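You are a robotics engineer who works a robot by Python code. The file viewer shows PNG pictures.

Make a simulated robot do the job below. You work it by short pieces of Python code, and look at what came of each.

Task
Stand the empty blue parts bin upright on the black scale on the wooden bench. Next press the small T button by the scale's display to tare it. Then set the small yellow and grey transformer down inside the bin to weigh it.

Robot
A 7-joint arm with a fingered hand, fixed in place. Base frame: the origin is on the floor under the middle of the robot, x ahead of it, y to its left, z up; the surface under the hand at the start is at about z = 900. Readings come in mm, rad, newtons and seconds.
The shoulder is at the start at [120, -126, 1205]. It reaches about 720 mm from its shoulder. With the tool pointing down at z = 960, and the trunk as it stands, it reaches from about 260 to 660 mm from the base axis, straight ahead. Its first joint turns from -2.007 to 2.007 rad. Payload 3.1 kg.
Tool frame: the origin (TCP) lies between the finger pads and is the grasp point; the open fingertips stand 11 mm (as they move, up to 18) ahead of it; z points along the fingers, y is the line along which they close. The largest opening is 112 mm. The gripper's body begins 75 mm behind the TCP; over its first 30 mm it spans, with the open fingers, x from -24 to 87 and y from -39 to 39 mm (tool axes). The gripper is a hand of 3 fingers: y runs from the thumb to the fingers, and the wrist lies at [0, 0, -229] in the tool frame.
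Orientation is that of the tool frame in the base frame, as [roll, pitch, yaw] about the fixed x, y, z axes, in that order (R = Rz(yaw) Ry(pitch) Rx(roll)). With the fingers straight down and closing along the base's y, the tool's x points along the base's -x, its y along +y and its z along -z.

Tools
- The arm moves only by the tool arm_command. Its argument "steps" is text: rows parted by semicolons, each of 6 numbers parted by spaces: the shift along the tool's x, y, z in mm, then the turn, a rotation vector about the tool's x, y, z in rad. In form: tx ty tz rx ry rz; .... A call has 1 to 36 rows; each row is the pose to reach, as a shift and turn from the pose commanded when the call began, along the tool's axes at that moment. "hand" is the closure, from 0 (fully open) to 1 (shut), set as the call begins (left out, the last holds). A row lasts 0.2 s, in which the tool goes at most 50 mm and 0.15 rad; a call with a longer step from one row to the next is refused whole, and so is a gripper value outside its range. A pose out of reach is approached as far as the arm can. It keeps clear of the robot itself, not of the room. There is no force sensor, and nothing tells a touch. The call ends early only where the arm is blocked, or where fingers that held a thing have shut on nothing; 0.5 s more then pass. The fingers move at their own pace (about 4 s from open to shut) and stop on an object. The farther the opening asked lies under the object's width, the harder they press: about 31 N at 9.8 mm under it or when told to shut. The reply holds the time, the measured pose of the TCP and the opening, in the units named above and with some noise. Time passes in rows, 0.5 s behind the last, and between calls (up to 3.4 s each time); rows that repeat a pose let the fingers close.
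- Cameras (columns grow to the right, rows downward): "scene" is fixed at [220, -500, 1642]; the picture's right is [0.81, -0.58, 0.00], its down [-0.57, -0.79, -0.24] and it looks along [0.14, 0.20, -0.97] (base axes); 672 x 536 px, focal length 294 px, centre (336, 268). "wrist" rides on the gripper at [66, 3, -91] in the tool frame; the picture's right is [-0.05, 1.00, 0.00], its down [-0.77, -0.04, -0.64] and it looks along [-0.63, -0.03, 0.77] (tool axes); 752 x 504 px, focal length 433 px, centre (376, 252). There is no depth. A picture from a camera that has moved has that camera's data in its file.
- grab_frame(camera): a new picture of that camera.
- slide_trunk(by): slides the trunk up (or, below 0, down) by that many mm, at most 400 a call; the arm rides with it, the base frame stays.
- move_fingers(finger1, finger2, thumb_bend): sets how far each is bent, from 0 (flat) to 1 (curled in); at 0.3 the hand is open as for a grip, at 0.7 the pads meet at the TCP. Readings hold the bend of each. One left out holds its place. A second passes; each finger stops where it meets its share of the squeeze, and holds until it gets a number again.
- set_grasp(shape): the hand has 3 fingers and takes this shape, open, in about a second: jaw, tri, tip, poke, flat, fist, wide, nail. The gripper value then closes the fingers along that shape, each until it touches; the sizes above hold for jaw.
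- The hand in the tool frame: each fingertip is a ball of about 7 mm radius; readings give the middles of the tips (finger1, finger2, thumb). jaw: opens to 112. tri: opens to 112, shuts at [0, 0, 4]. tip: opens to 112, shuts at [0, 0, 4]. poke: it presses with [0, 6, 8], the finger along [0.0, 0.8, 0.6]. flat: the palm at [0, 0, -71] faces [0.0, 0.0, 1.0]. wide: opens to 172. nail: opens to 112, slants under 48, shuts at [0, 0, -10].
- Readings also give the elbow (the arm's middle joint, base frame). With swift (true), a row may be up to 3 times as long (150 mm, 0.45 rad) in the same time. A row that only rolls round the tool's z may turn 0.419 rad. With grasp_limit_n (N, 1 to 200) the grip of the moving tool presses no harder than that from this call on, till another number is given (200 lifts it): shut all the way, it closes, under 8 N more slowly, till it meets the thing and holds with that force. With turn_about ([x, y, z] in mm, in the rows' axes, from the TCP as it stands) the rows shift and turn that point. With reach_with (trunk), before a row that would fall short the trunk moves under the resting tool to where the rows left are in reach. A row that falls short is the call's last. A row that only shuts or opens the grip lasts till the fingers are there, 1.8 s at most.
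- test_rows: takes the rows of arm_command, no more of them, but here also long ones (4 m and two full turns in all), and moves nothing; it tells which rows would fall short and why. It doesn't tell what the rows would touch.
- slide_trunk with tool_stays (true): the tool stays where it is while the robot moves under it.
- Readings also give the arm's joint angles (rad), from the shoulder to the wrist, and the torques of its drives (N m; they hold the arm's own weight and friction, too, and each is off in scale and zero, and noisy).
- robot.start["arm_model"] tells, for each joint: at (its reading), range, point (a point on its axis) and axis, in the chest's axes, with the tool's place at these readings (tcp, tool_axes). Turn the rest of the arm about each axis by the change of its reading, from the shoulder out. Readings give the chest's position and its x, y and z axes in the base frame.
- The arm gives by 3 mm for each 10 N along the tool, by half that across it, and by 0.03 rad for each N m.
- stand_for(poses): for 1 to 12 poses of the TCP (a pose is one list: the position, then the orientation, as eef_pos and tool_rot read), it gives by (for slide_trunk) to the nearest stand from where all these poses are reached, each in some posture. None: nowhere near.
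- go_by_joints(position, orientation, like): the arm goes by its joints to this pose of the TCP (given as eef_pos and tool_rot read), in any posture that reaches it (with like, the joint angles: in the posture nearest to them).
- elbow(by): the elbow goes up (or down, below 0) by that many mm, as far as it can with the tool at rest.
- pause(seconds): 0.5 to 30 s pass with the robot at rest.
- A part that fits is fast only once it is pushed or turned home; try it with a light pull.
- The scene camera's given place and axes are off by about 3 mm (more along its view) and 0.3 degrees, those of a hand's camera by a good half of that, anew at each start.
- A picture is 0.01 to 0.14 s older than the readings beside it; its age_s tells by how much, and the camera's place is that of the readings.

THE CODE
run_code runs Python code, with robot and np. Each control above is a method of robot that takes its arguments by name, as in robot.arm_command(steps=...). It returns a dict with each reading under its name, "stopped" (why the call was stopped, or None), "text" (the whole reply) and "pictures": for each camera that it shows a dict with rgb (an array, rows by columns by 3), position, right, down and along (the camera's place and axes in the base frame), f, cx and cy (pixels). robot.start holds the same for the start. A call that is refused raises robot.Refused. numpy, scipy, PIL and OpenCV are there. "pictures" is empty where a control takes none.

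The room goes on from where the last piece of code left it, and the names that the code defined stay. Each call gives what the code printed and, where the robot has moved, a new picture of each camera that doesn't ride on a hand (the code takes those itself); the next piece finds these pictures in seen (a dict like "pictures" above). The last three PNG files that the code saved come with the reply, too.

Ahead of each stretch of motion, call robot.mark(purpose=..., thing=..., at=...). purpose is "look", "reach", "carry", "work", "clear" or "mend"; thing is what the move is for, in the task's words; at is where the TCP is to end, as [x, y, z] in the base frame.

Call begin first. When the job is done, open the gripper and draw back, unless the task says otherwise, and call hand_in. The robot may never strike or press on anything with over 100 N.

Request:
begin()

```text
The code runs in /workdir/runs/start0.
time_s: 0.0
eef_pos: [344.5, -243.2, 1229.2]
tool_rot: [-3.141, 0.0, -3.14]
grip_width: 112.0
shape: jaw
bend: [0.3, 0.3, 0.3]
fingertips: [[10.2, 62.1, 5.1], [-9.9, 61.9, 4.8], [0.1, -62.9, 3.2]]
joint angles: [1.126, -0.644, -0.045, 1.775, 0.0, 1.412, -2.053]
joint torques: [0.14, 0.09, -4.05, -3.42, -0.04, 0.02, -0.02]
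elbow: [137.3, -138.0, 1461.4]
trunk travel left (down, up): [-802.0, 188.0]
chest position: [0.4, -1.5, 1223.8]
chest axes: [[1.0, 0.0004, -0.0004], [-0.0004, 1.0, 0.0006], [0.0004, -0.0006, 1.0]]
at 0 s; pictures: scene
```

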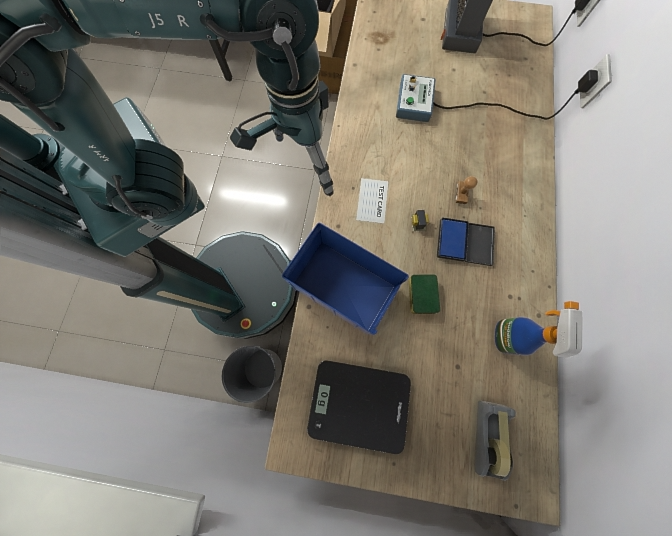

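```python
from PIL import Image
import cv2
print({k:v for k,v in robot.start.items() if k not in('pictures','text')})
s=robot.grab_frame(camera='scene')
print(s.keys())
p=s['pictures']['scene']
print({k:v for k,v in p.items() if k!='rgb'})
w=robot.grab_frame(camera='wrist')['pictures']['wrist']
print({k:v for k,v in w.items() if k!='rgb'})
Image.fromarray(w['rgb']).save('w.png')
def crop(p,x0,y0,x1,y1,sc,name):
    im=Image.fromarray(p['rgb'] if isinstance(p,dict) else p).crop((x0,y0,x1,y1)).resize(((x1-x0)*sc,(y1-y0)*sc),Image.BICUBIC); im.save(name)
frs=[robot.grab_frame(camera='scene')['pictures']['scene']['rgb'] for i in range(8)]
S0=dict(p); S0['rgb']=np.mean(frs,0).astype(np.uint8)
crop(S0,270,190,450,350,6,'a.png'); crop(S0,290,345,430,465,8,'b.png')
```

```text
{'stopped': None, 'time_s': 0.0, 'eef_pos': [344.5, -243.2, 1229.2], 'tool_rot': [-3.141, 0.0, -3.14], 'grip_width': 112.0, 'shape': 'jaw', 'bend': [0.3, 0.3, 0.3], 'fingertips': [[10.2, 62.1, 5.1], [-9.9, 61.9, 4.8], [0.1, -62.9, 3.2]], 'joint angles': [1.126, -0.644, -0.045, 1.775, 0.0, 1.412, -2.053], 'joint torques': [0.14, 0.09, -4.05, -3.42, -0.04, 0.02, -0.02], 'elbow': [137.3, -138.0, 1461.4], 'trunk travel left (down, up)': [-802.0, 188.0], 'chest position': [0.4, -1.5, 1223.8], 'chest axes': [[1.0, 0.0004, -0.0004], [-0.0004, 1.0, 0.0006], [0.0004, -0.0006, 1.0]], 'arm_model': {'at': [1.12609, -0.64438, -0.04608, 1.77552, 0.0, 1.41215, -2.05303], 'range': [[-1.95477, 1.95477], [-2.35619, 2.35619], [-0.31416, 2.70526], [0.03491, 2.56563], [-2.86234, 2.86234], [-2.00713, 2.00713], [-3.00197, 3.00197]], 'point': [[59.6, 0.7, -99.9], [119.8, -125.7, -19.8], [119.8, -125.6, 0.2], [139.7, -135.9, 237.0], [208.0, -171.6, 258.6], [343.2, -242.3, 234.3], [343.2, -242.4, 164.3]], 'axis': [[0.0004, -0.0006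, -1.0], [0.0004, -0.0006, -1.0], [0.4633, 0.8862, -0.0004], [0.4633, 0.8862, -0.0004], [0.8752, -0.4576, -0.1573], [0.4633, 0.8862, -0.0004], [0.0003, -0.0007, -1.0]], 'slides': [False, False, False, False, False, False, False], 'tcp': [343.2, -242.5, 5.6], 'tool_axes': [[-1.0, -0.0005, -0.0003], [-0.0005, 1.0, -0.0007], [0.0003, -0.0007, -1.0]]}}
dict_keys(['stopped', 'text', 'taken', 'pictures'])
{'position': array([ 220., -500., 1642.]), 'right': array([ 0.8114, -0.5845,  0.    ]), 'down': array([-0.5671, -0.7872, -0.2422]), 'along': array([ 0.1416,  0.1965, -0.9702]), 'f': 293.7, 'cx': 336.0, 'cy': 268.0, 'age_s': 0.092}
{'position': array([ 277.6, -240.1, 1319.9]), 'right': array([4.65e-02, 9.99e-01, 8.00e-04]), 'down': array([ 0.7717, -0.0364,  0.6349]), 'along': array([ 0.6342, -0.0289, -0.7726]), 'f': 432.6, 'cx': 376.0, 'cy': 252.0, 'age_s': 0.018}
at 0 s; pictures: w.png, a.png, b.png
```

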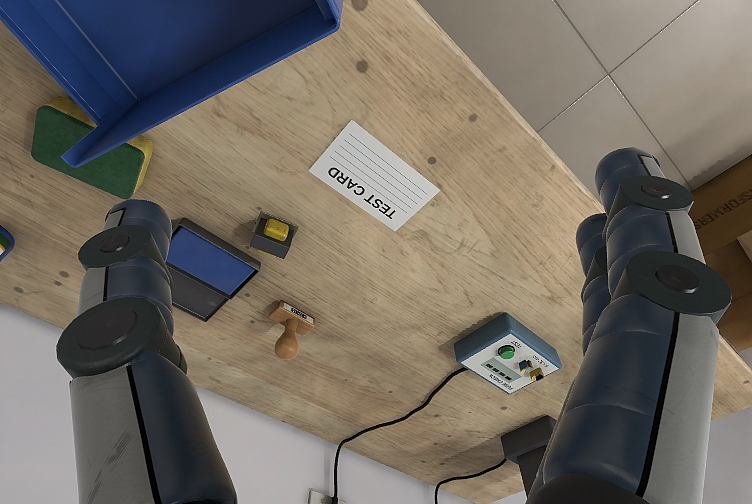

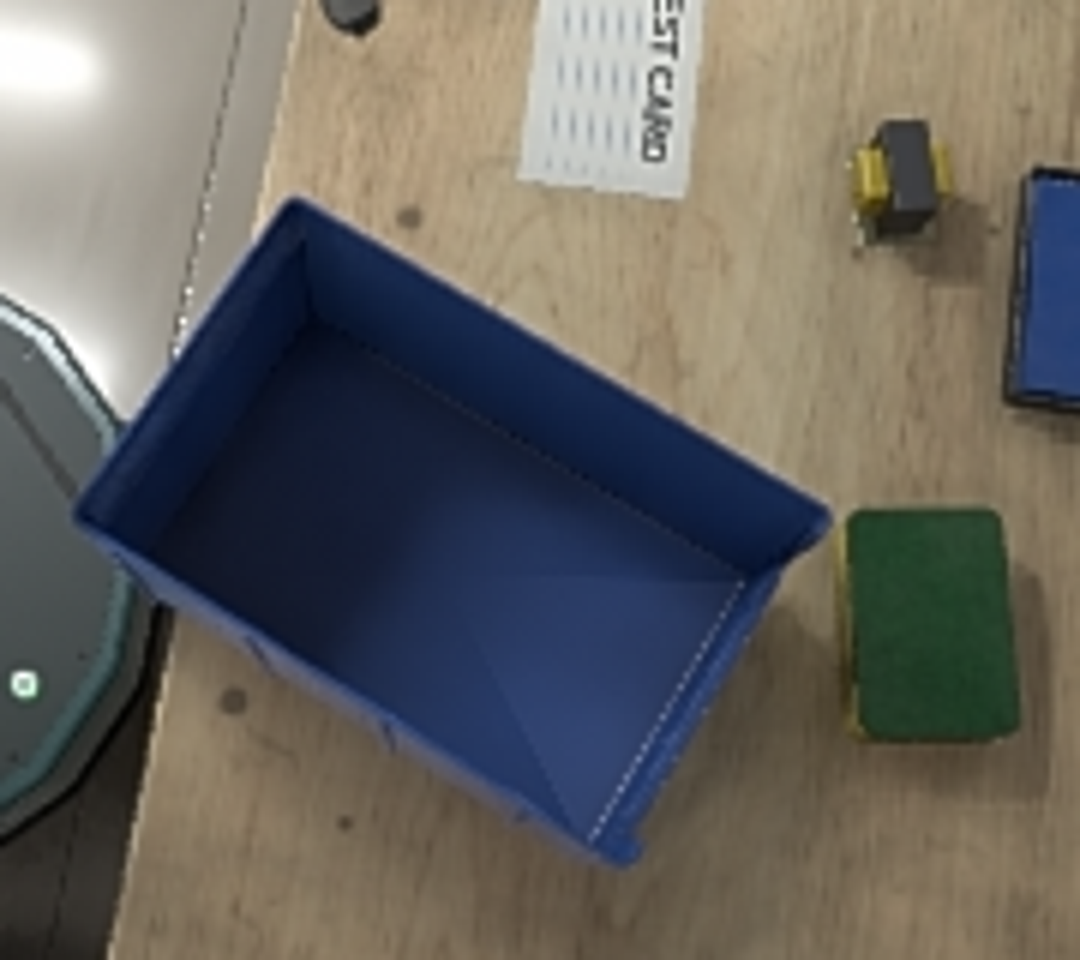

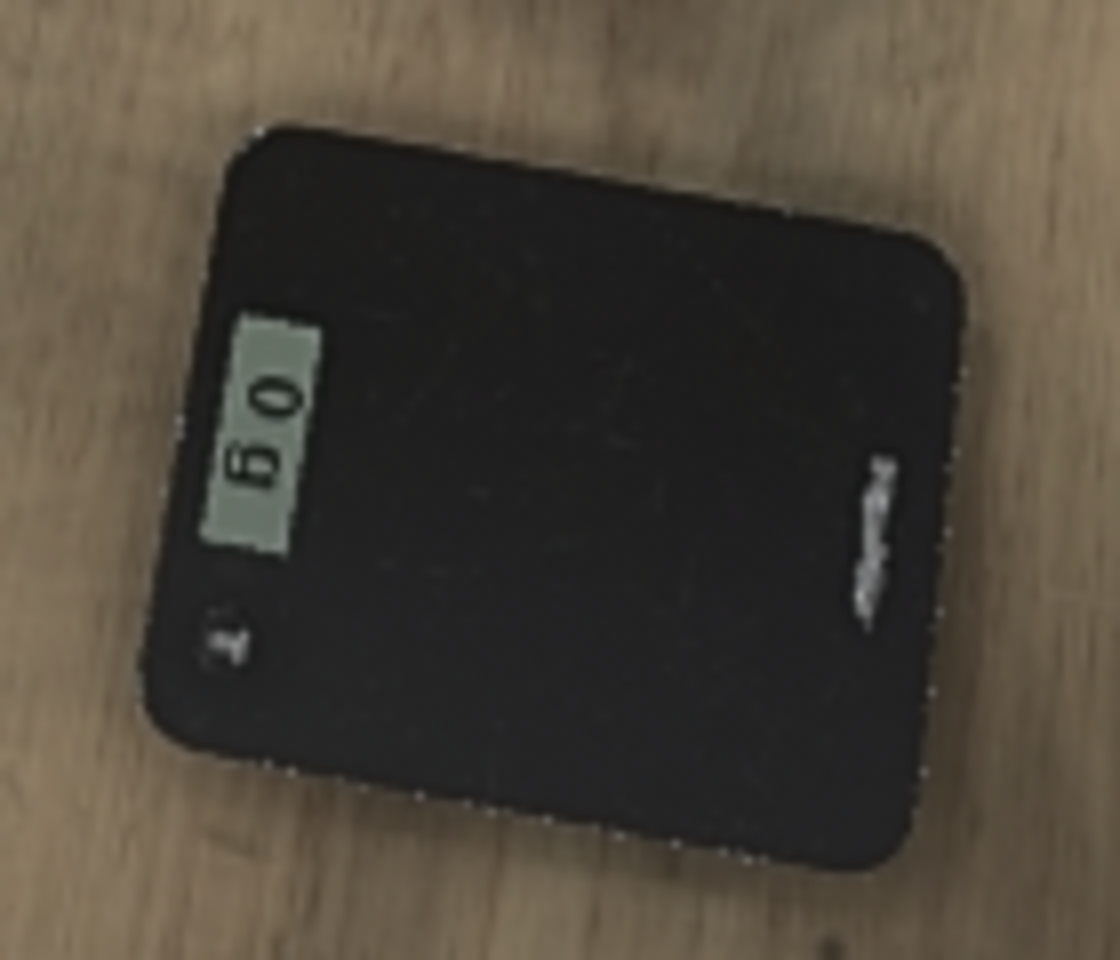

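```python
def grab(cam,n=6):
    ps=[robot.grab_frame(camera=cam)['pictures'][cam] for i in range(n)]
    p=dict(ps[-1]); p['rgb']=np.mean([q['rgb'] for q in ps],0).astype(np.uint8)
    for k in ('position','right','down','along'): p[k]=np.mean([q[k] for q in ps],0)
    return p
W0=grab('wrist')
def ray(p,u,v):
    d=np.array(p['along'])+np.array(p['right'])*(u-p['cx'])/p['f']+np.array(p['down'])*(v-p['cy'])/p['f']
    return np.array(p['position'],float),d/np.linalg.norm(d)
def onz(p,u,v,z):
    o,d=ray(p,u,v); return o+d*(z-o[2])/d[2]
def tri(*obs):
    A=np.zeros((3,3));b=np.zeros(3)
    rs=[ray(*o) for o in obs]
    for o,d in rs:
        M=np.eye(3)-np.outer(d,d);A+=M;b+=M@o
    x=np.linalg.solve(A,b)
    return x.round(1),[round(float(np.linalg.norm(np.cross(x-o,d))),1) for o,d in rs]
def proj(p,X):
    d=np.array(X,float)-p['position']; z=d@p['along']
    return np.array([p['cx']+p['f']*(d@p['right'])/z,p['cy']+p['f']*(d@p['down'])/z])
crop(W0,0,0,380,240,3,'a.png'); crop(W0,220,100,460,280,5,'b.png'); crop(S0,345,165,455,245,10,'c.png')
```

```text
at 0 s; pictures: a.png, b.png, c.png
```

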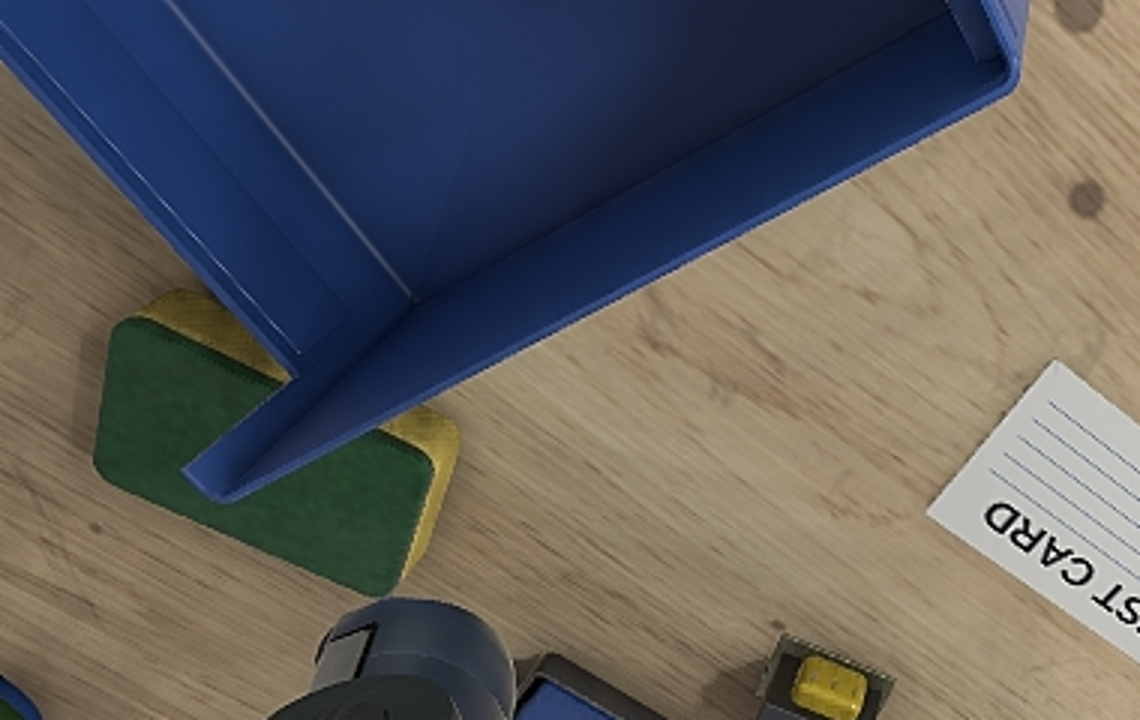

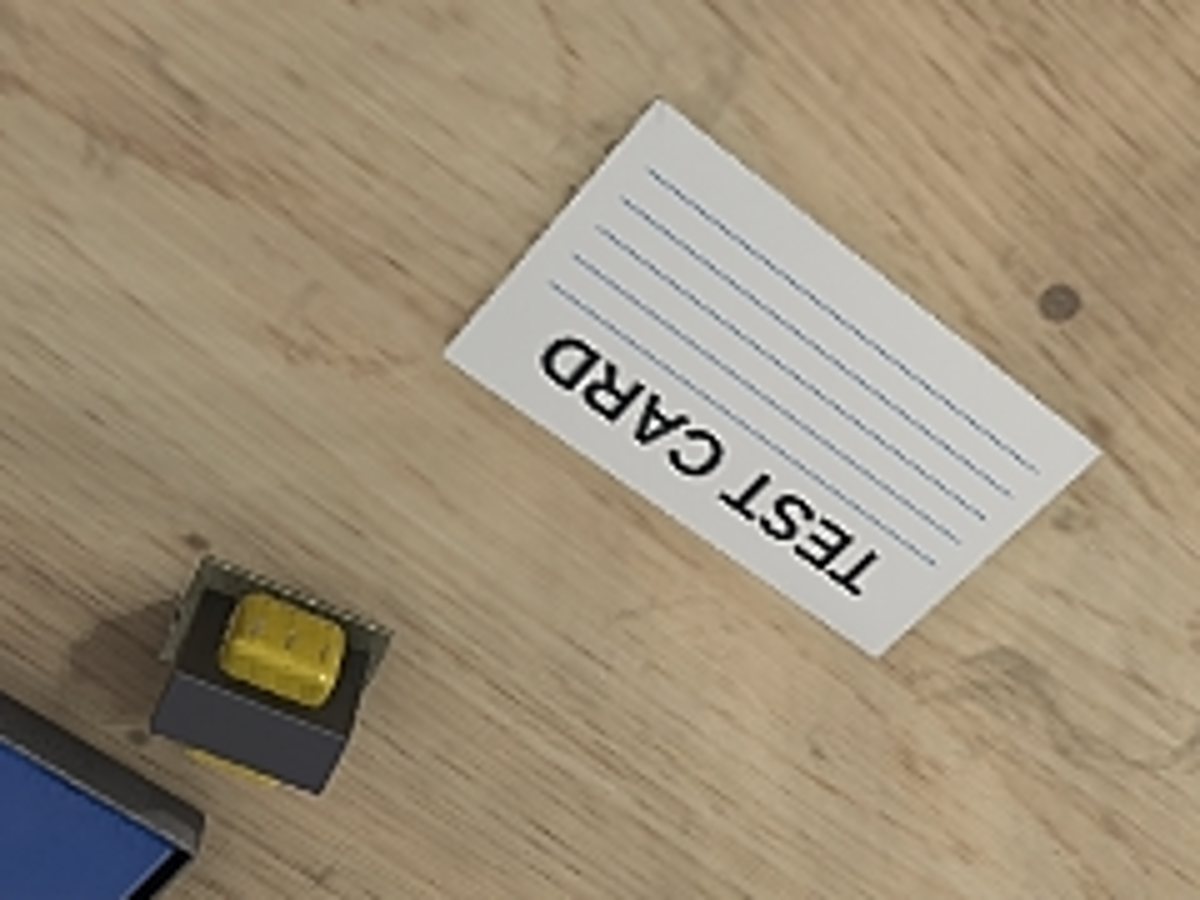

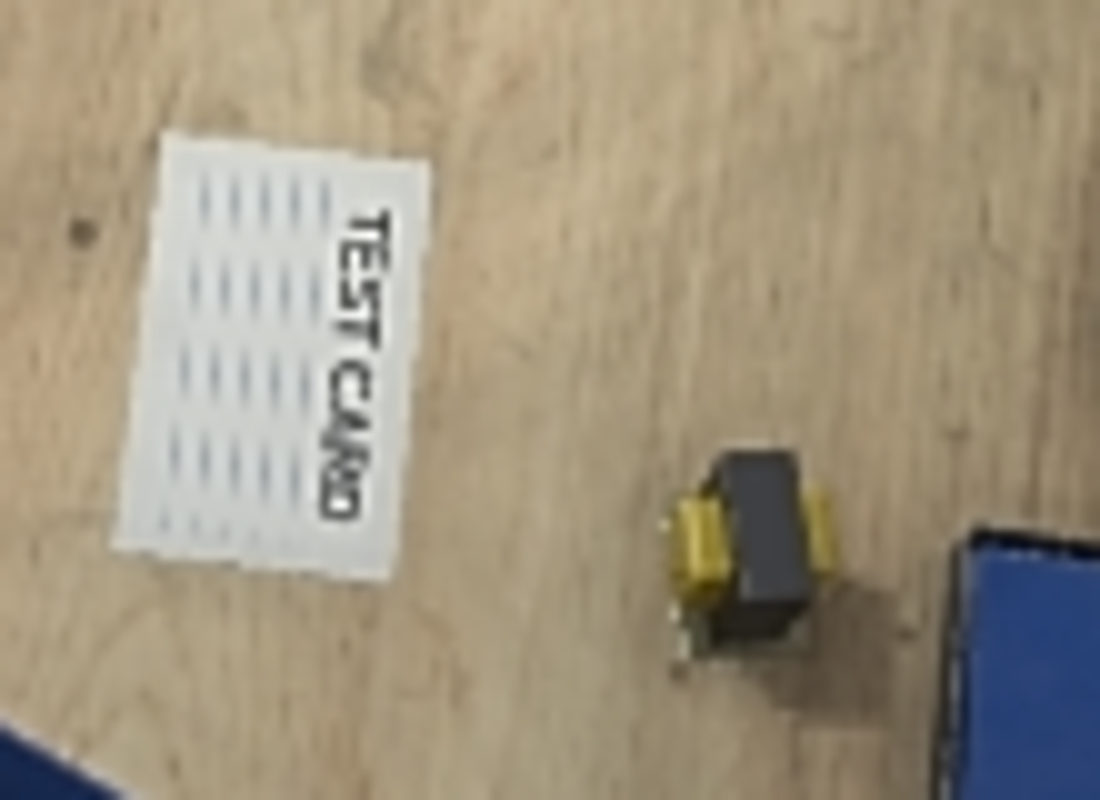

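```python
sc=lambda x,y:(S0,345+x/10,165+y/10)
wb=lambda x,y:(W0,220+x/5,100+y/5)
wa=lambda x,y:(W0,x/3,y/3)
sa=lambda x,y:(S0,270+x/6,190+y/6)
sb=lambda x,y:(S0,290+x/8,345+y/8)
print('card')
for a,b in [((163,132),(1102,453)),((433,160),(877,657)),((390,583),(444,355)),((110,547),(659,98)),((82,232),(1059,303))]:
    print(tri(sc(*a),wb(*b)))
print('trafo top')
for a,b in [((722,452),(349,738)),((796,452),(322,795)),((808,598),(153,730)),((736,600),(175,671))]:
    print(tri(sc(*a),wb(*b)))
print('base',tri(sc(683,658),wb(205,558)))
print('bin')
print(tri(sa(295,196),wa(1018,90)))
print(tri(sa(833,513),wa(226,503)))
print('floor',tri(sa(742,580),wa(414,301)))
print('lip',tri(sa(785,568),wa(295,377)))
for z in (970,985,1000):
  print(z,[onz(*sa(*a),z).round(0) for a in [(295,196),(833,513),(630,868),(73,520)]])
print([onz(*sa(*a),903).round(0) for a in [(312,320),(742,580),(590,842),(150,555)]])
for z in (915,925):
  print(z,[onz(*sb(*a),z).round(0) for a in [(235,115),(975,235),(905,882),(130,745),(226,643),(240,312),(323,326),(288,555),(200,542)]])
```

```text
card
(array([ 540. , -178.2,  895.3]), [0.7, 0.7])
(array([ 596.3, -230.1,  894.9]), [1.3, 1.3])
(array([ 507.1, -324. ,  897. ]), [0.6, 0.6])
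(array([ 450.6, -271.9,  899.4]), [1.0, 1.0])
(array([ 503.4, -189. ,  892.8]), [1.0, 1.0])
trafo top
(array([ 587.9, -353.9,  929.5]), [0.9, 0.9])
(array([ 605.9, -364.3,  926.9]), [0.1, 0.1])
(array([ 580.2, -398.2,  931.5]), [0.5, 0.5])
(array([ 562.9, -388.4,  933.5]), [0.3, 0.3])
base (array([ 557.3, -387.6,  897.9]), [0.8, 0.8])
bin
(array([ 341.5, -265.9, 1020.8]), [0.1, 0.1])
(array([ 429.1, -480. , 1019.5]), [0.2, 0.2])
floor (array([ 418.5, -476.2,  904.3]), [0.2, 0.2])
lip (array([ 418.3, -484.3,  964.9]), [0.3, 0.3])
970 [array([ 352., -247.,  970.]), array([ 446., -478.,  970.]), array([ 299., -539.,  970.]), array([ 204., -307.,  970.])]
985 [array([ 349., -252.,  985.]), array([ 441., -479.,  985.]), array([ 297., -538.,  985.]), array([ 204., -312.,  985.])]
1000 [array([ 346., -258., 1000.]), array([ 436., -479., 1000.]), array([ 296., -537., 1000.]), array([ 204., -316., 1000.])]
[array([ 337., -274.,  903.]), array([ 419., -476.,  903.]), array([ 300., -525.,  903.]), array([ 220., -320.,  903.])]
915 [array([ 164., -511.,  915.]), array([ 320., -665.,  915.]), array([ 198., -784.,  915.]), array([  44., -631.,  915.]), array([  80., -626.,  915.]), array([ 134., -556.,  915.]), array([ 151., -574.,  915.]), array([ 108., -617.,  915.]), array([  89., -600.,  915.])]
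925 [array([ 165., -511.,  925.]), array([ 319., -662.,  925.]), array([ 198., -780.,  925.]), array([  46., -629.,  925.]), array([  82., -624.,  925.]), array([ 135., -556.,  925.]), array([ 152., -572.,  925.]), array([ 109., -616.,  925.]), array([  91., -598.,  925.])]
at 0 s; pictures: none, as the robot has not moved
```

```python
from scipy.spatial.transform import Rotation as Rot, Slerp
S0=grab('scene',24)
crop(S0,215,40,355,205,6,'a.png')
im=S0['rgb'][350:465,295:425].astype(float)
im=np.clip((im-15)*5,0,255).astype(np.uint8)
Image.fromarray(im).resize((130*8,115*8),Image.BICUBIC).save('b.png')
def dirv(a): return np.array([np.cos(np.radians(a)),np.sin(np.radians(a)),0.])
def Rtool(yang,lean=0,leandir=None):
    # tool y at azimuth yang, z down; then wrist leaned by 'lean' deg toward azimuth leandir (default: tool +x)
    y=dirv(yang); z=np.array([0,0,-1.]); x=np.cross(y,z)
    R=np.c_[x,y,z]
    d=x if leandir is None else dirv(leandir)
    ax=np.cross([0,0,1.],d)
    return Rot.from_rotvec(ax*np.radians(lean)).as_matrix()@R
rpy=lambda R: Rot.from_matrix(R).as_euler('xyz').tolist()
for r in (585,595,600,605,610):
    P=np.array([60,0,1000])+r*dirv(-78)
    o=robot.stand_for(poses=[P.tolist()+rpy(Rtool(-44.6))])
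    print(r,o['text'])
print([onz(*sa(*a),1020).round(1) for a in [(295,196),(833,513),(630,868),(73,520)]])
```

```text
585 by: 0.0
595 by: 0.0
600 by: None
605 by: None
610 by: None
[array([ 341.8, -265.6, 1020. ]), array([ 429.2, -480. , 1020. ]), array([ 293.2, -536.3, 1020. ]), array([ 204.8, -321.5, 1020. ])]
at 0 s; pictures: scene, a.png, b.png
```

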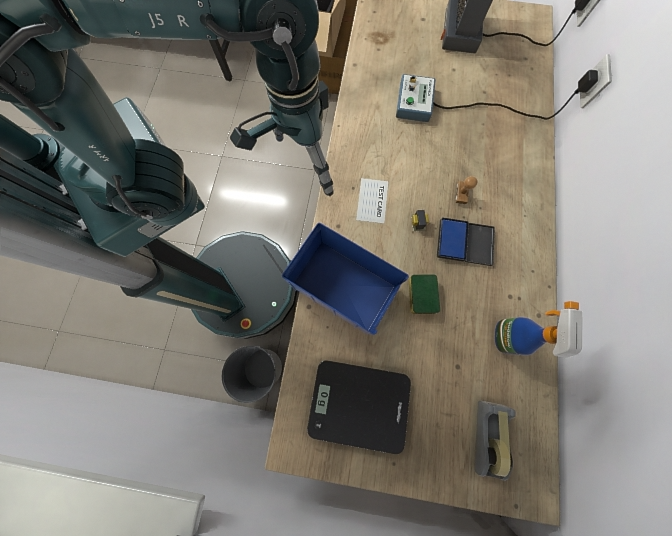

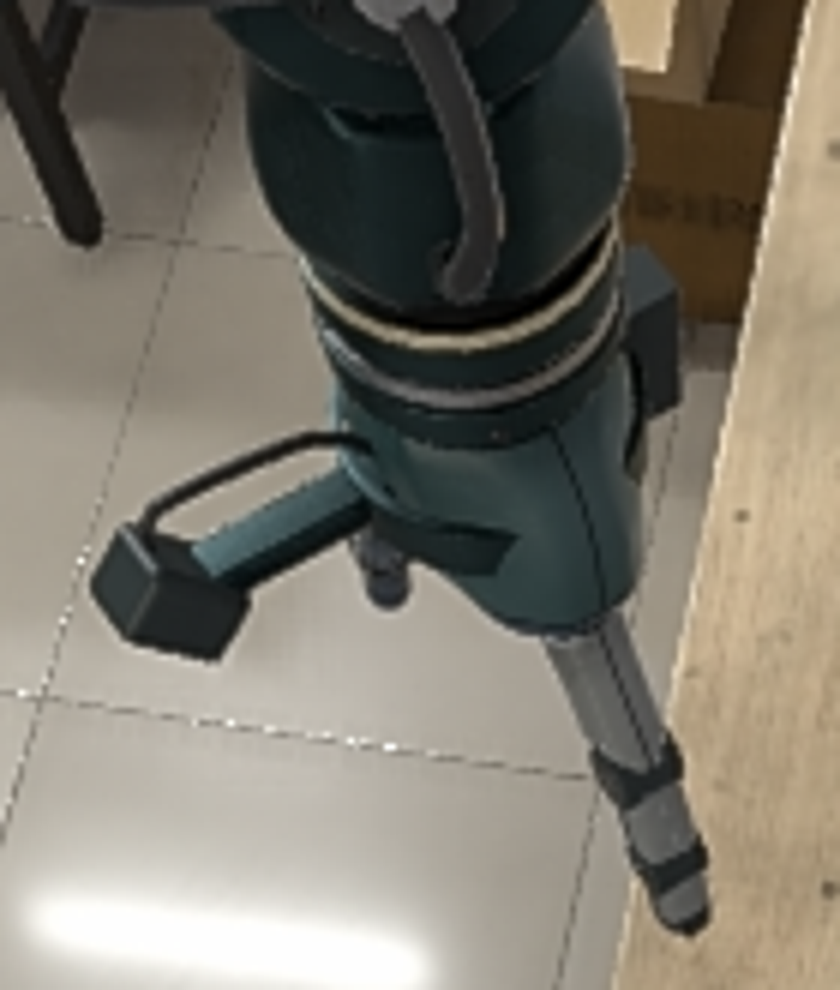

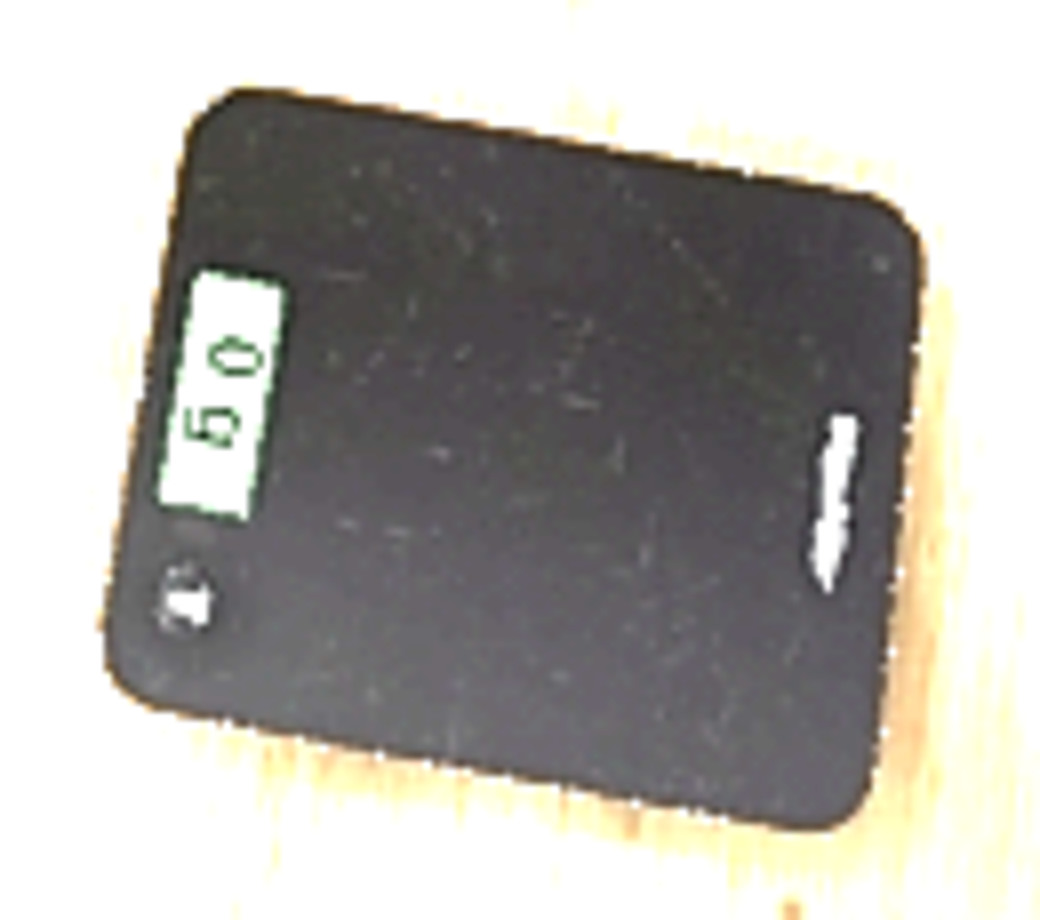

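```python
from scipy.optimize import differential_evolution
def handpts(op=58):
    P=[]
    th=np.linspace(0,2*np.pi,24,endpoint=False)
    se=lambda v:np.sign(v)*abs(v)**0.6
    for z in np.arange(-71,-118,-6): P+=[[24*se(np.cos(t)),39*se(np.sin(t)),z] for t in th]
    for z in np.arange(-118,-200,-6): 
        r=30 if z>-155 else 35
        P+=[[r*np.cos(t),r*np.sin(t),z] for t in th]
    for x in (30,45,58,72,87):
        for y in (-12,3,18):
            for z in (-78,-90,-102,-114): P.append([x,y,z])
    for z in np.arange(-70,12,8):
        for x in(-20,20): P.append([x,max(op/2+17,42),z])
        for x in(-10,10): P.append([x,-max(op/2+17,42),z])
    return np.array(P,float)
HP=handpts()
def boxd(Q,lo,hi):
    c=(np.array(lo)+hi)/2;h=(np.array(hi)-lo)/2
    q=abs(Q-c)-h
    return np.linalg.norm(np.maximum(q,0),axis=1)+np.minimum(q.max(1),0)
def binclear(Pw,c,back,zb):
    a=dirv(back);b=dirv(back+90)
    Q=np.c_[(Pw-c)@a,(Pw-c)@b,Pw[:,2]-zb]
    return min(boxd(Q,[-116,68,0],[116,200,120]).min(),boxd(Q,[-116,-200,0],[116,-68,120]).min(),boxd(Q,[107,-200,0],[300,200,120]).min(),boxd(Q,[-300,-200,0],[-108,200,66]).min(),
      boxd(Q,[-120,60,0],[-110,80,120]).min(),boxd(Q,[-120,-80,0],[-110,-60,120]).min())
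front=np.array([105,-570,0.]);u=dirv(-44.6);a_=dirv(45.4)
def best(c,back,sg):
    def f(v):
        R=Rtool(v[2],sg*v[3]);P=np.array([c[0]+v[0],c[1]+v[1],948])
        wr=P+R@[0,0,-229]
        return -binclear(P+HP@R.T,c,back,920)+3*max(0,np.hypot(wr[0]-60,wr[1]+1)-591)
    r=differential_evolution(f,[(-100,100),(-20,110),(90,240) if sg<0 else (-90,60),(14,40)],seed=1,maxiter=60,popsize=12,polish=False)
    return r.x.round(1),round(-r.fun,1)
for name,c,back in [('cross',front+125*u,45.4),('cross+15',front+120*u+15*a_,45.4),('cross+15 rot8',front+122*u+15*a_,53),('crossF',front+122*u+10*a_,225.4),('lenF',front+155*u,-44.6)]:
    print(name,c.round(0),best(c,back,-1),best(c,back,1))
```

```text
cross [ 194. -658.    0.] (array([ 18.5, -11.3, 201.2,  25.3]), np.float64(15.7)) (array([87.9,  5.3, 45.4, 29. ]), np.float64(-4.5))
cross+15 [ 201. -644.    0.] (array([ 30.4,   0.3, 201.6,  25.3]), np.float64(15.7)) (array([-21.3, -20. , -23.6,  26.6]), np.float64(9.5))
cross+15 rot8 [ 202. -645.    0.] (array([ -9.2, -13.1, 144.4,  33.8]), np.float64(21.1)) (array([-17.9, -19.9, -16. ,  24.9]), np.float64(8.8))
crossF [ 199. -649.    0.] (array([ 32.2,  16.5, 182.4,  21.3]), np.float64(15.7)) (array([ 32.7,  33.7, -22. ,  15.2]), np.float64(14.4))
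lenF [ 215. -679.    0.] (array([-26.9,  26.5, 225.4,  23.9]), np.float64(21.9)) (array([-45.7,  47.1,  38.1,  14.3]), np.float64(16.1))
at 0 s; pictures: none, as the robot has not moved
```

```python
CP=np.array([344.4,-243.3,1229.2]); CR=Rtool(90)
def Rm(o): return Rot.from_euler('xyz',o['tool_rot']).as_matrix()
def plan(wps,v=38,w=0.12,P0=None,R0=None,nmin=2,blend=25):
    P0=CP if P0 is None else P0; R0=CR if R0 is None else R0
    Ps=[P0]+[np.array(p,float) for p,_ in wps]; Rs=Rot.from_matrix([R0]+[r for _,r in wps])
    L=[0]
    for i in range(len(wps)):
        L.append(L[-1]+max(np.linalg.norm(Ps[i+1]-Ps[i])/v,(Rs[i].inv()*Rs[i+1]).magnitude()/w,1e-3))
    L=np.array(L);Ps=np.array(Ps);sl=Slerp(L,Rs)
    n=max(nmin,int(np.ceil(L[-1]+1)))
    wt=np.ones(n)
    if n>2: wt[0]=wt[-1]=0.5
    ts=np.cumsum(wt)/wt.sum()*L[-1]; ts[-1]=L[-1]
    pos=lambda t:np.array([np.interp(t,L,Ps[:,k]) for k in range(3)])
    out=[]
    for t in ts:
        h=min(blend/v,t,L[-1]-t)
        out.append((np.mean([pos(t+d) for d in np.linspace(-h,h,7)],0),sl(t).as_matrix()))
    return out
def rows(ps):
    return '; '.join(' '.join('%.4f'%x for x in np.r_[CR.T@(p-CP),Rot.from_matrix(CR.T@r).as_rotvec()]) for p,r in ps)
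def show(o):
    for k in ('stopped','time_s','eef_pos','tool_rot','grip_width','bend','fingertips','joint angles','joint torques','elbow','chest position'): print(' ',k,o.get(k))
def run(ps,**kw):
    global CP,CR,last
    o=robot.arm_command(steps=rows(ps),**kw); last=o
    CP,CR=ps[-1][0].copy(),ps[-1][1].copy()
    print('err',(np.array(o['eef_pos'])-CP).round(1),Rot.from_matrix(Rm(o)@CR.T).as_rotvec().round(3))
    if o['stopped']: print(o['text']); CP,CR=np.array(o['eef_pos']),Rm(o)
    show(o); return o
Rg=Rtool(22.3,10)
ps=plan([((250,-423,1085),Rg)])
t=robot.test_rows(steps=rows(ps)); print(t['text'],t.keys())
```

```text
every row is in reach
fingertips at the last pose, as now bent (base frame): [[303.0, -391.0, 1079.0], [311.0, -409.0, 1083.0], [191.0, -448.0, 1082.0]] dict_keys(['stopped', 'text', 'every row is in reach', 'fingertips at the last pose, as now bent (base frame)', 'pictures'])
at 0 s; pictures: scene
```

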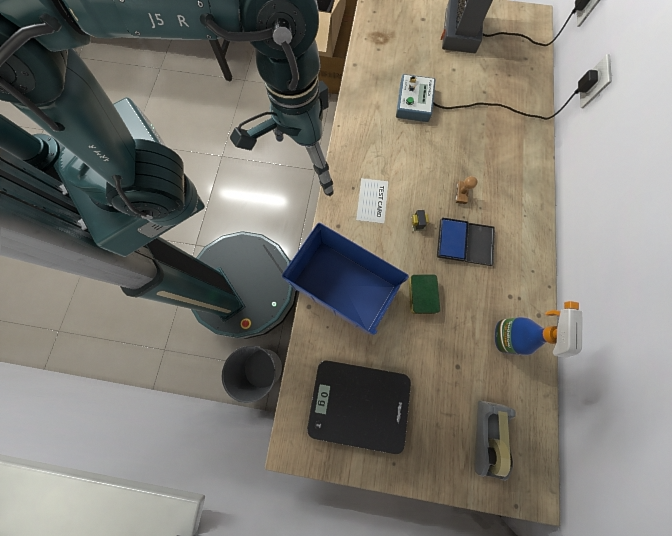

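```python
robot.mark(purpose='reach',thing='blue parts bin',at=[250,-423,1003])
o=run(ps,hand=0.55)
W1=grab('wrist'); crop(W1,0,0,752,504,2,'w.png')
```

```text
err [0.1 0.3 1.7] [ 0.004 -0.     0.006]
  stopped None
  time_s 3.2
  eef_pos [250.1, -422.7, 1086.7]
  tool_rot [3.14, 0.171, 1.966]
  grip_width 49.3
  bend [0.52, 0.52, 0.52]
  fingertips [[9.2, 30.2, 4.7], [-10.3, 31.0, 5.2], [0.0, -33.1, 2.9]]
  joint angles [1.342, -0.293, 0.283, 2.037, -0.035, 0.653, -1.419]
  joint torques [-0.27, -0.04, -6.52, -3.14, -0.12, -0.03, 0.0]
  elbow [140.3, -218.7, 1442.0]
  chest position [0.4, -1.0, 1224.0]
at 3 s; pictures: scene, w.png
```

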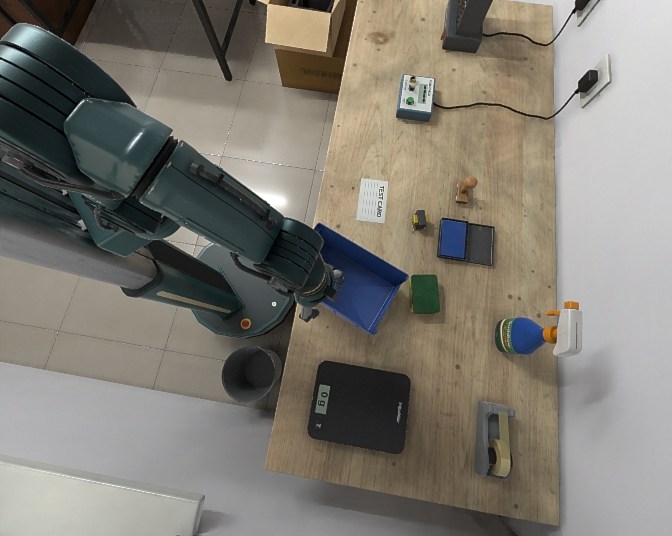

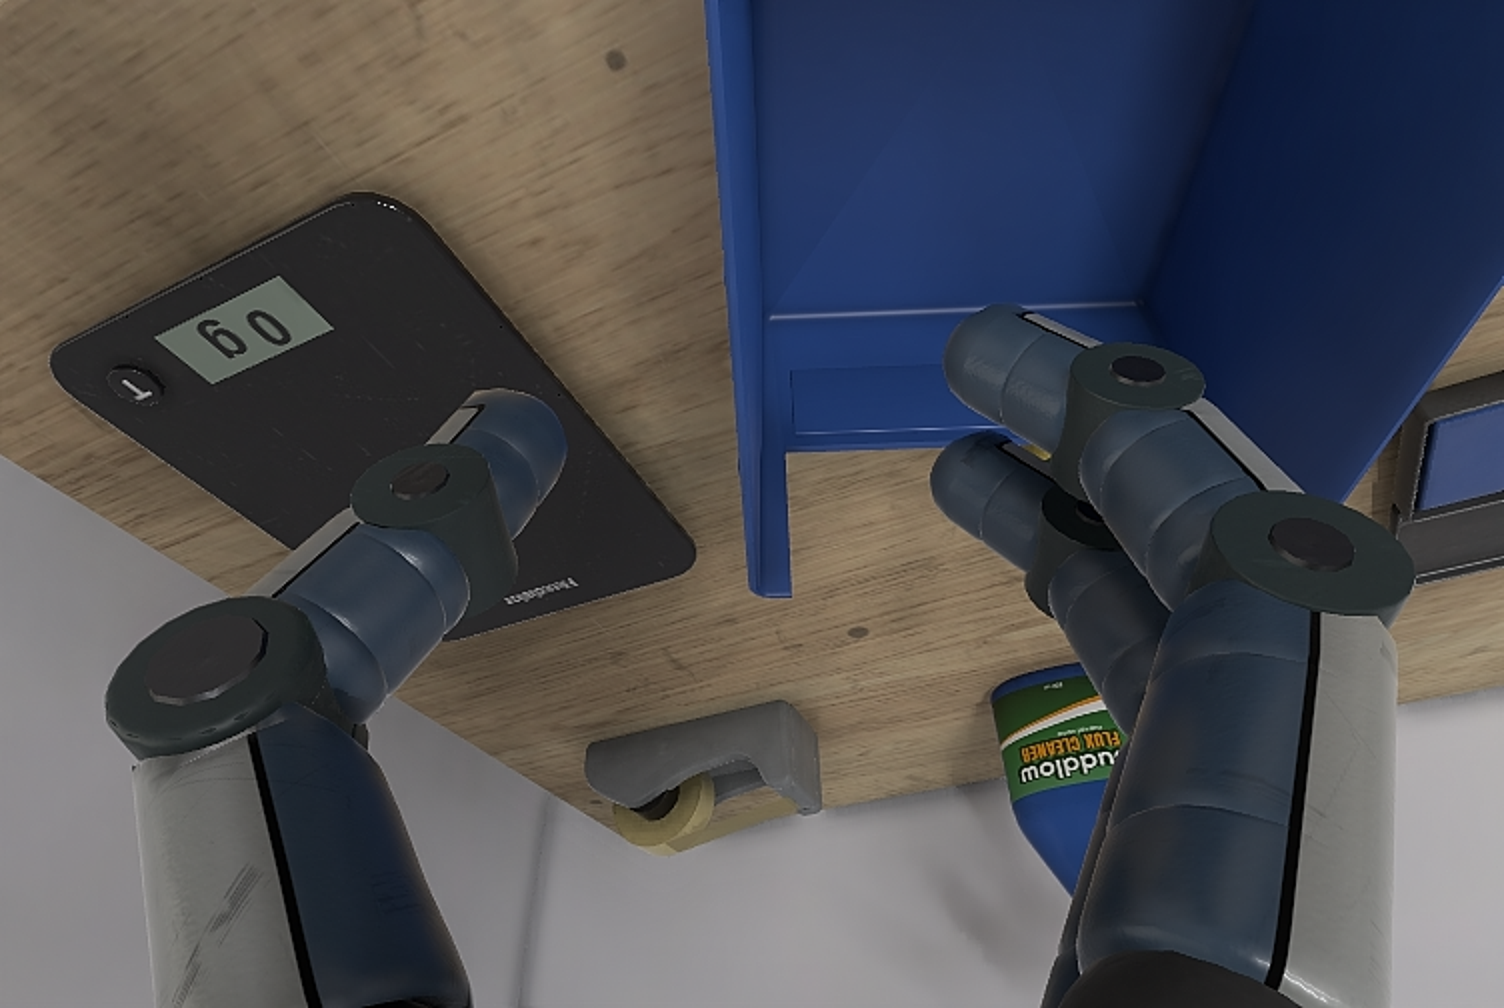

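```python
w1=lambda x,y:(W1,x/2,y/2)
Pm=np.array(last['eef_pos']);Rr=Rm(last)
def ontoolx(obs,x,Pm,Rr):
    o,d=ray(*obs);o=Rr.T@(o-Pm);d=Rr.T@d
    return (o+d*(x-o[0])/d[0]).round(1)
for nm,px,x in [('f1 tip',(997,358),9.5),('f1 dip',(1137,368),18),('f1 pip',(1312,543),19.5),('th tip',(516,437),0),('th dip',(418,479),8.5),('th pip',(205,655),10)]:
    print(nm,ontoolx(w1(*px),x,Pm,Rr))
print('C',tri(w1(752,597),sa(630,868)))
print('floor',tri(w1(770,318),sa(590,842)),tri(w1(1140,302),sa(742,580),wa(414,301)))
print('rim',[onz(*w1(*a),1020).round(1) for a in [(705,0),(720,0),(730,300),(742,300),(750,590),(760,590)]])
for a,b in [((240,312),(279,275)),((323,326),(334,328)),((288,555),(212,384)),((200,542),(154,336)),((226,643),(133,385))]:
    print(tri(sb(*a),w1(*b)))
print('knot',tri(sa(345,823),w1(616,60)))
crop(W1,15,85,225,215,6,'a.png'); crop(W1,330,0,450,310,4,'b.png')
```

```text
f1 tip [ 9.5 32.6  7.5]
f1 dip [ 18.   42.4 -10.1]
f1 pip [ 19.5  45.6 -39.5]
th tip [  0.  -31.8   7.8]
th dip [  8.5 -36.9 -12.2]
th pip [ 10.  -47.6 -39. ]
C (array([ 292.8, -536. , 1024.4]), [0.1, 0.1])
floor (array([ 298.4, -525.4,  907.8]), [1.1, 1.1]) (array([ 418.4, -475.1,  907.3]), [1.8, 1.5, 0.8])
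rim [array([ 233.8, -394.9, 1020. ]), array([ 236. , -394.1, 1020. ]), array([ 255.2, -445.6, 1020. ]), array([ 257.5, -444.7, 1020. ]), array([ 293.3, -538.9, 1020. ]), array([ 296.1, -537.9, 1020. ])]
(array([ 134.5, -556.2,  918.5]), [0.5, 0.5])
(array([ 151.7, -573.2,  918.5]), [0.3, 0.3])
(array([ 108.5, -617. ,  917.3]), [0.5, 0.5])
(array([  90.5, -600. ,  916.4]), [1.0, 1.0])
(array([  81.8, -625.1,  919.3]), [0.7, 0.7])
knot (array([ 223.4, -460. ,  899.2]), [0.6, 0.6])
at 3 s; pictures: a.png, b.png
```

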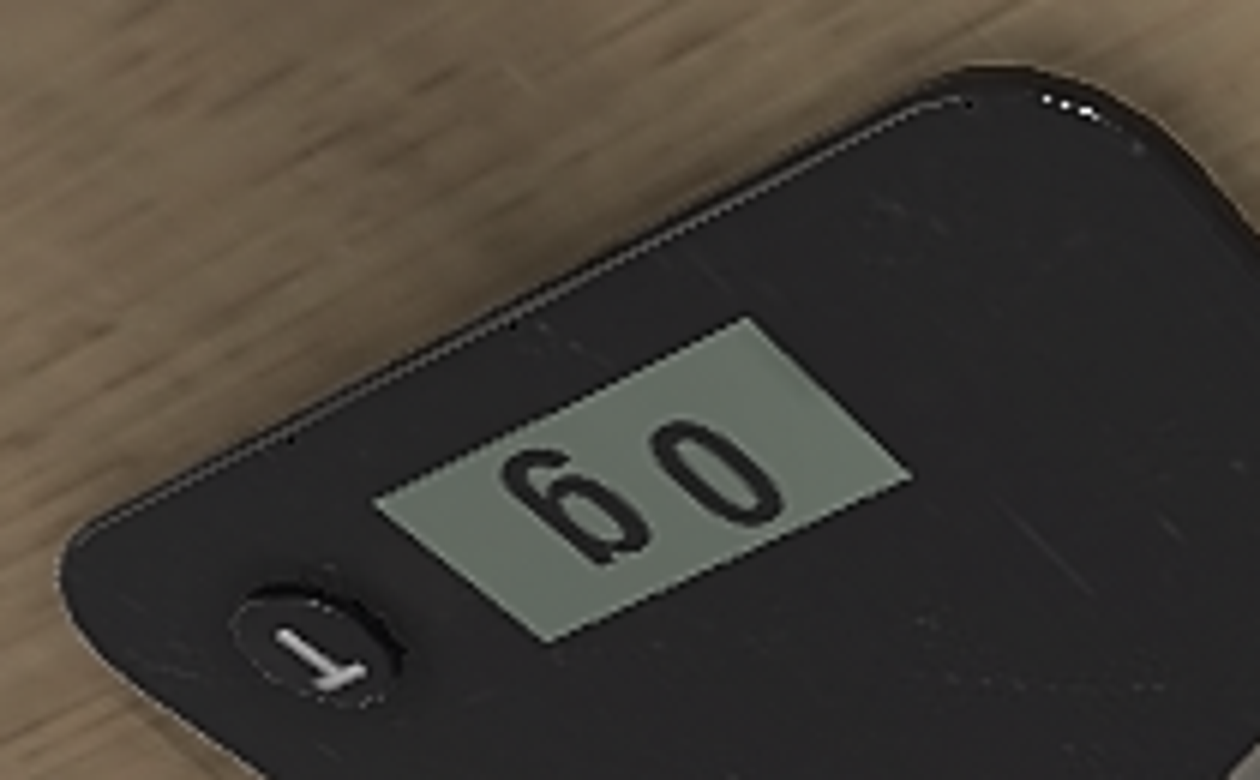

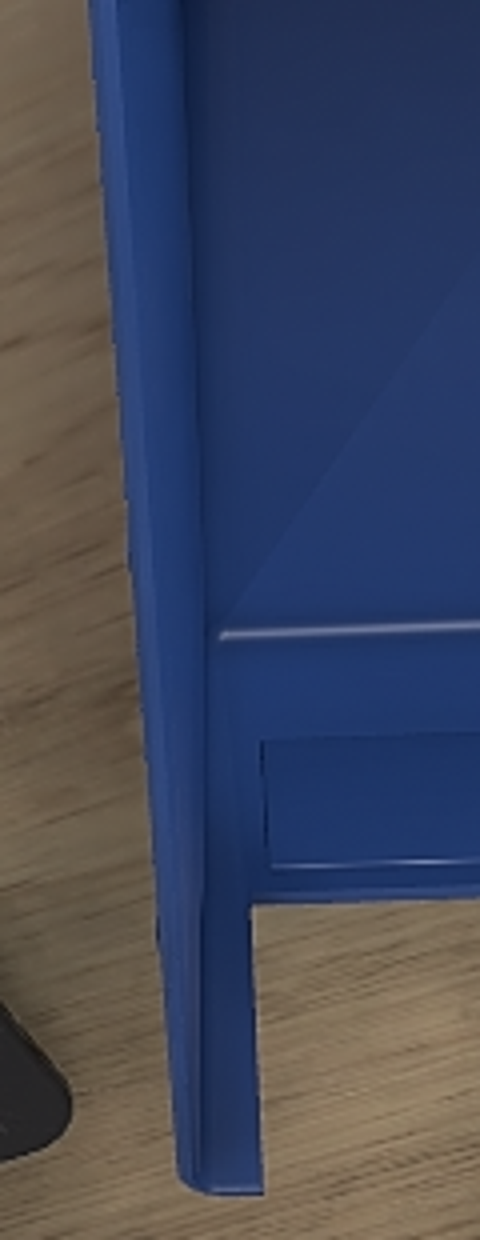

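```python
n_=dirv(22.3);t_=dirv(-67.7);Z=np.array([0,0,1.])
Rg=Rtool(22.3,21,202.3)
Pg=71.5*n_+486*t_+966*Z-Rg@[0,-0.5,4]
print(Pg)
robot.mark(purpose='reach',thing='blue parts bin',at=Pg.round().tolist())
ps=plan([(Pg+45*Z-3*n_,Rg),(Pg,Rg)],v=22,w=0.11,blend=15)
print(robot.test_rows(steps=rows(ps))['text'])
o=run(ps)
W2=grab('wrist'); crop(W2,0,0,752,504,2,'w.png')
```

```text
[ 249.6738052  -422.88762101  969.91350568]
every row is in reach
fingertips at the last pose, as now bent (base frame): [[274.0, -402.0, 977.0], [281.0, -420.0, 977.0], [222.0, -434.0, 956.0]]
err [-2.7  0.1  1.6] [0.004 0.001 0.004]
  stopped None
  time_s 5.1
  eef_pos [247.0, -422.8, 971.5]
  tool_rot [2.775, -0.004, 1.964]
  grip_width 49.5
  bend [0.52, 0.52, 0.52]
  fingertips [[9.2, 30.2, 4.7], [-10.3, 31.0, 5.2], [0.0, -33.1, 2.9]]
  joint angles [1.559, -0.33, 0.792, 1.836, 0.642, 0.637, -2.166]
  joint torques [0.33, -0.1, -8.77, -1.99, 0.08, 0.08, -0.03]
  elbow [126.3, -318.4, 1365.0]
  chest position [-1.2, -1.6, 1225.0]
at 5 s; pictures: scene, w.png
```

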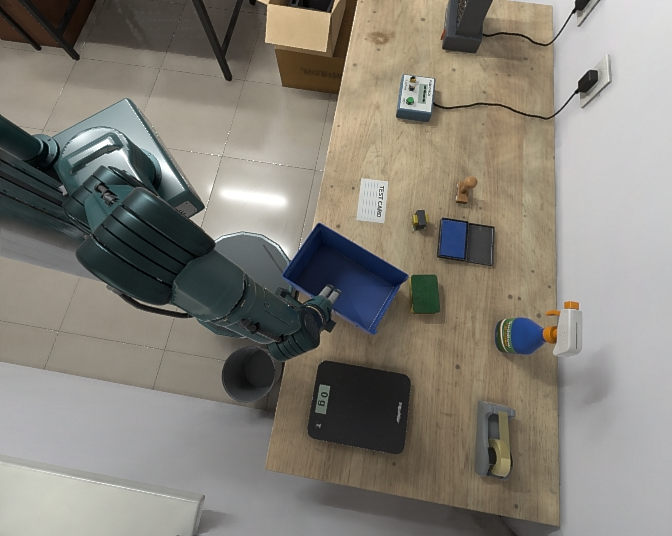

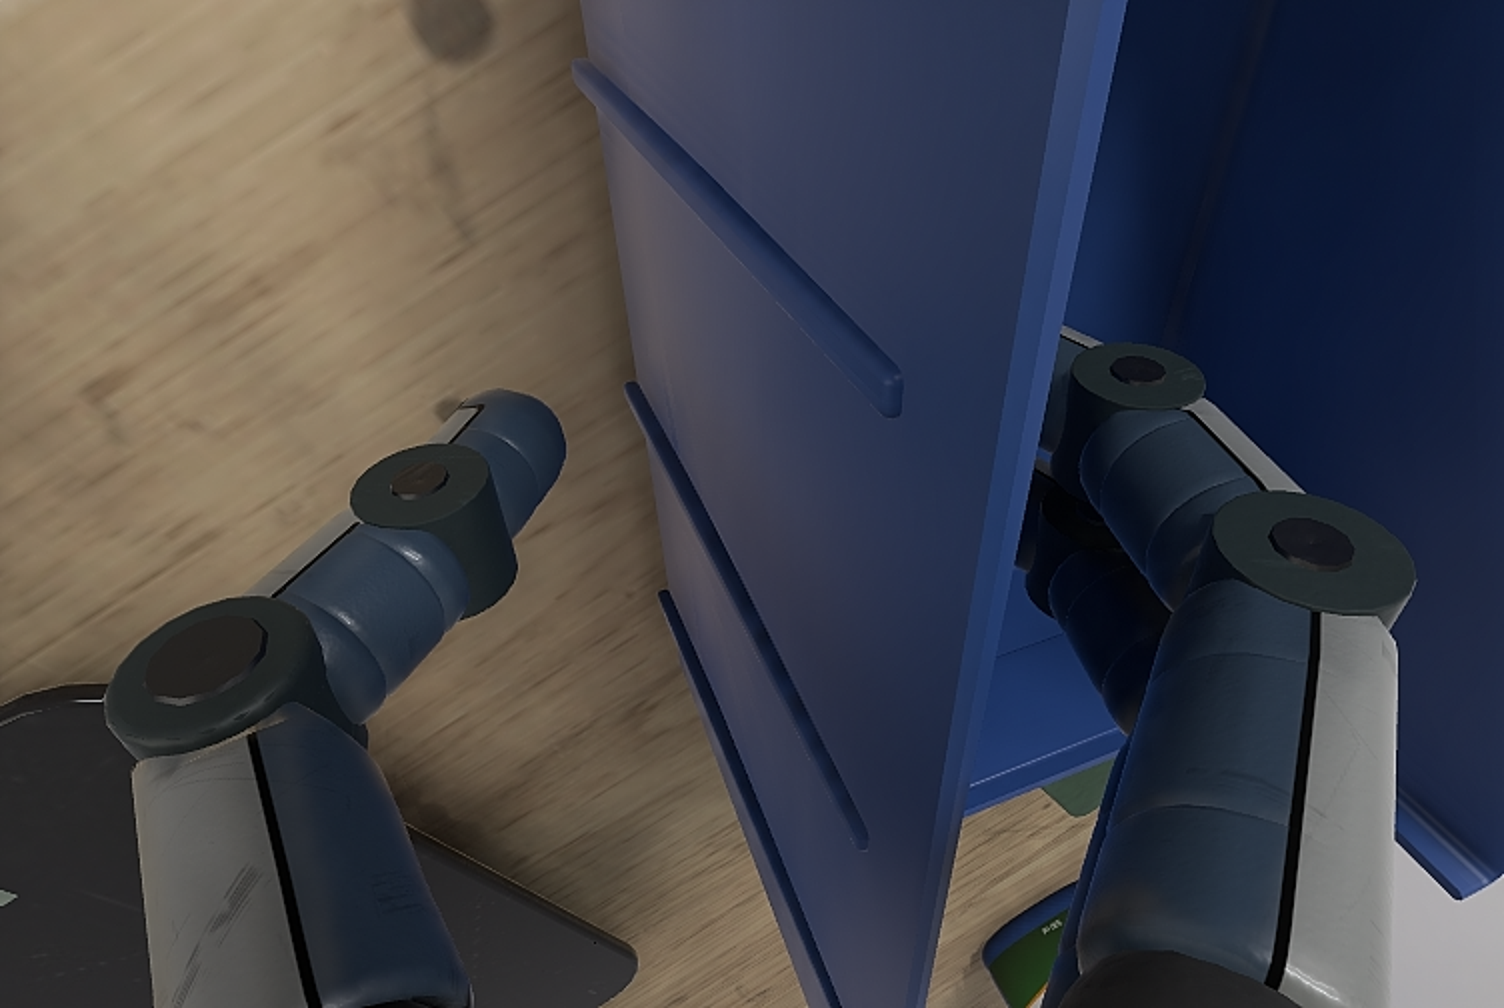

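```python
w2=lambda x,y:(W2,x/2,y/2)
print('tcp from cam',W2['position']-Rm(last)@[66,3,-91])
print('knot',tri(w1(616,60),w2(451,20)), 'B',tri(w2(1460,898),wa(226,503),sa(833,513)))
for px in [(1068,0),(1127,0),(985,480),(1035,480)]:
    o_,d_=ray(*w2(*px)); print([ (o_+d_*(nn-o_@n_)/(d_@n_)).round(1) for nn in (66.6,69)])
o=run([(CP+1.0*n_,CR),(CP+1.0*n_,CR)],hand=1.0)
W3=grab('wrist'); crop(W3,0,0,752,504,2,'w.png')
```

```text
tcp from cam [ 247.59743795 -421.52055979  970.10795791]
knot (array([ 207.4, -374.9, 1082.1]), [16.4, 16.4]) B (array([ 427.2, -482. , 1022.3]), [5.5, 3.5, 2.3])
[array([ 223.2, -368.7, 1021.6]), array([ 225.7, -368.4, 1018.6])]
[array([ 223. , -368.3, 1025.2]), array([ 225.5, -367.9, 1022.5])]
[array([ 233.2, -393.1, 1021.2]), array([ 236.5, -394.9, 1018.1])]
[array([ 232. , -390.2, 1025.6]), array([ 235.3, -391.8, 1022.9])]
err [-2.  -0.7  2. ] [0.002 0.005 0.004]
  stopped None
  time_s 7.6
  eef_pos [248.6, -423.2, 971.9]
  tool_rot [2.779, -0.004, 1.964]
  grip_width 3.7
  bend [0.72, 0.72, 0.68]
  fingertips [[10.0, 4.3, 3.4], [-10.3, 4.7, 3.3], [-0.9, -7.0, 0.7]]
  joint angles [1.553, -0.33, 0.792, 1.834, 0.641, 0.634, -2.161]
  joint torques [-0.2, 0.0, -9.57, -2.57, 0.17, 0.27, 0.02]
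  elbow [128.3, -318.5, 1366.5]
  chest position [-1.1, -1.7, 1225.0]
at 8 s; pictures: scene, w.png
```

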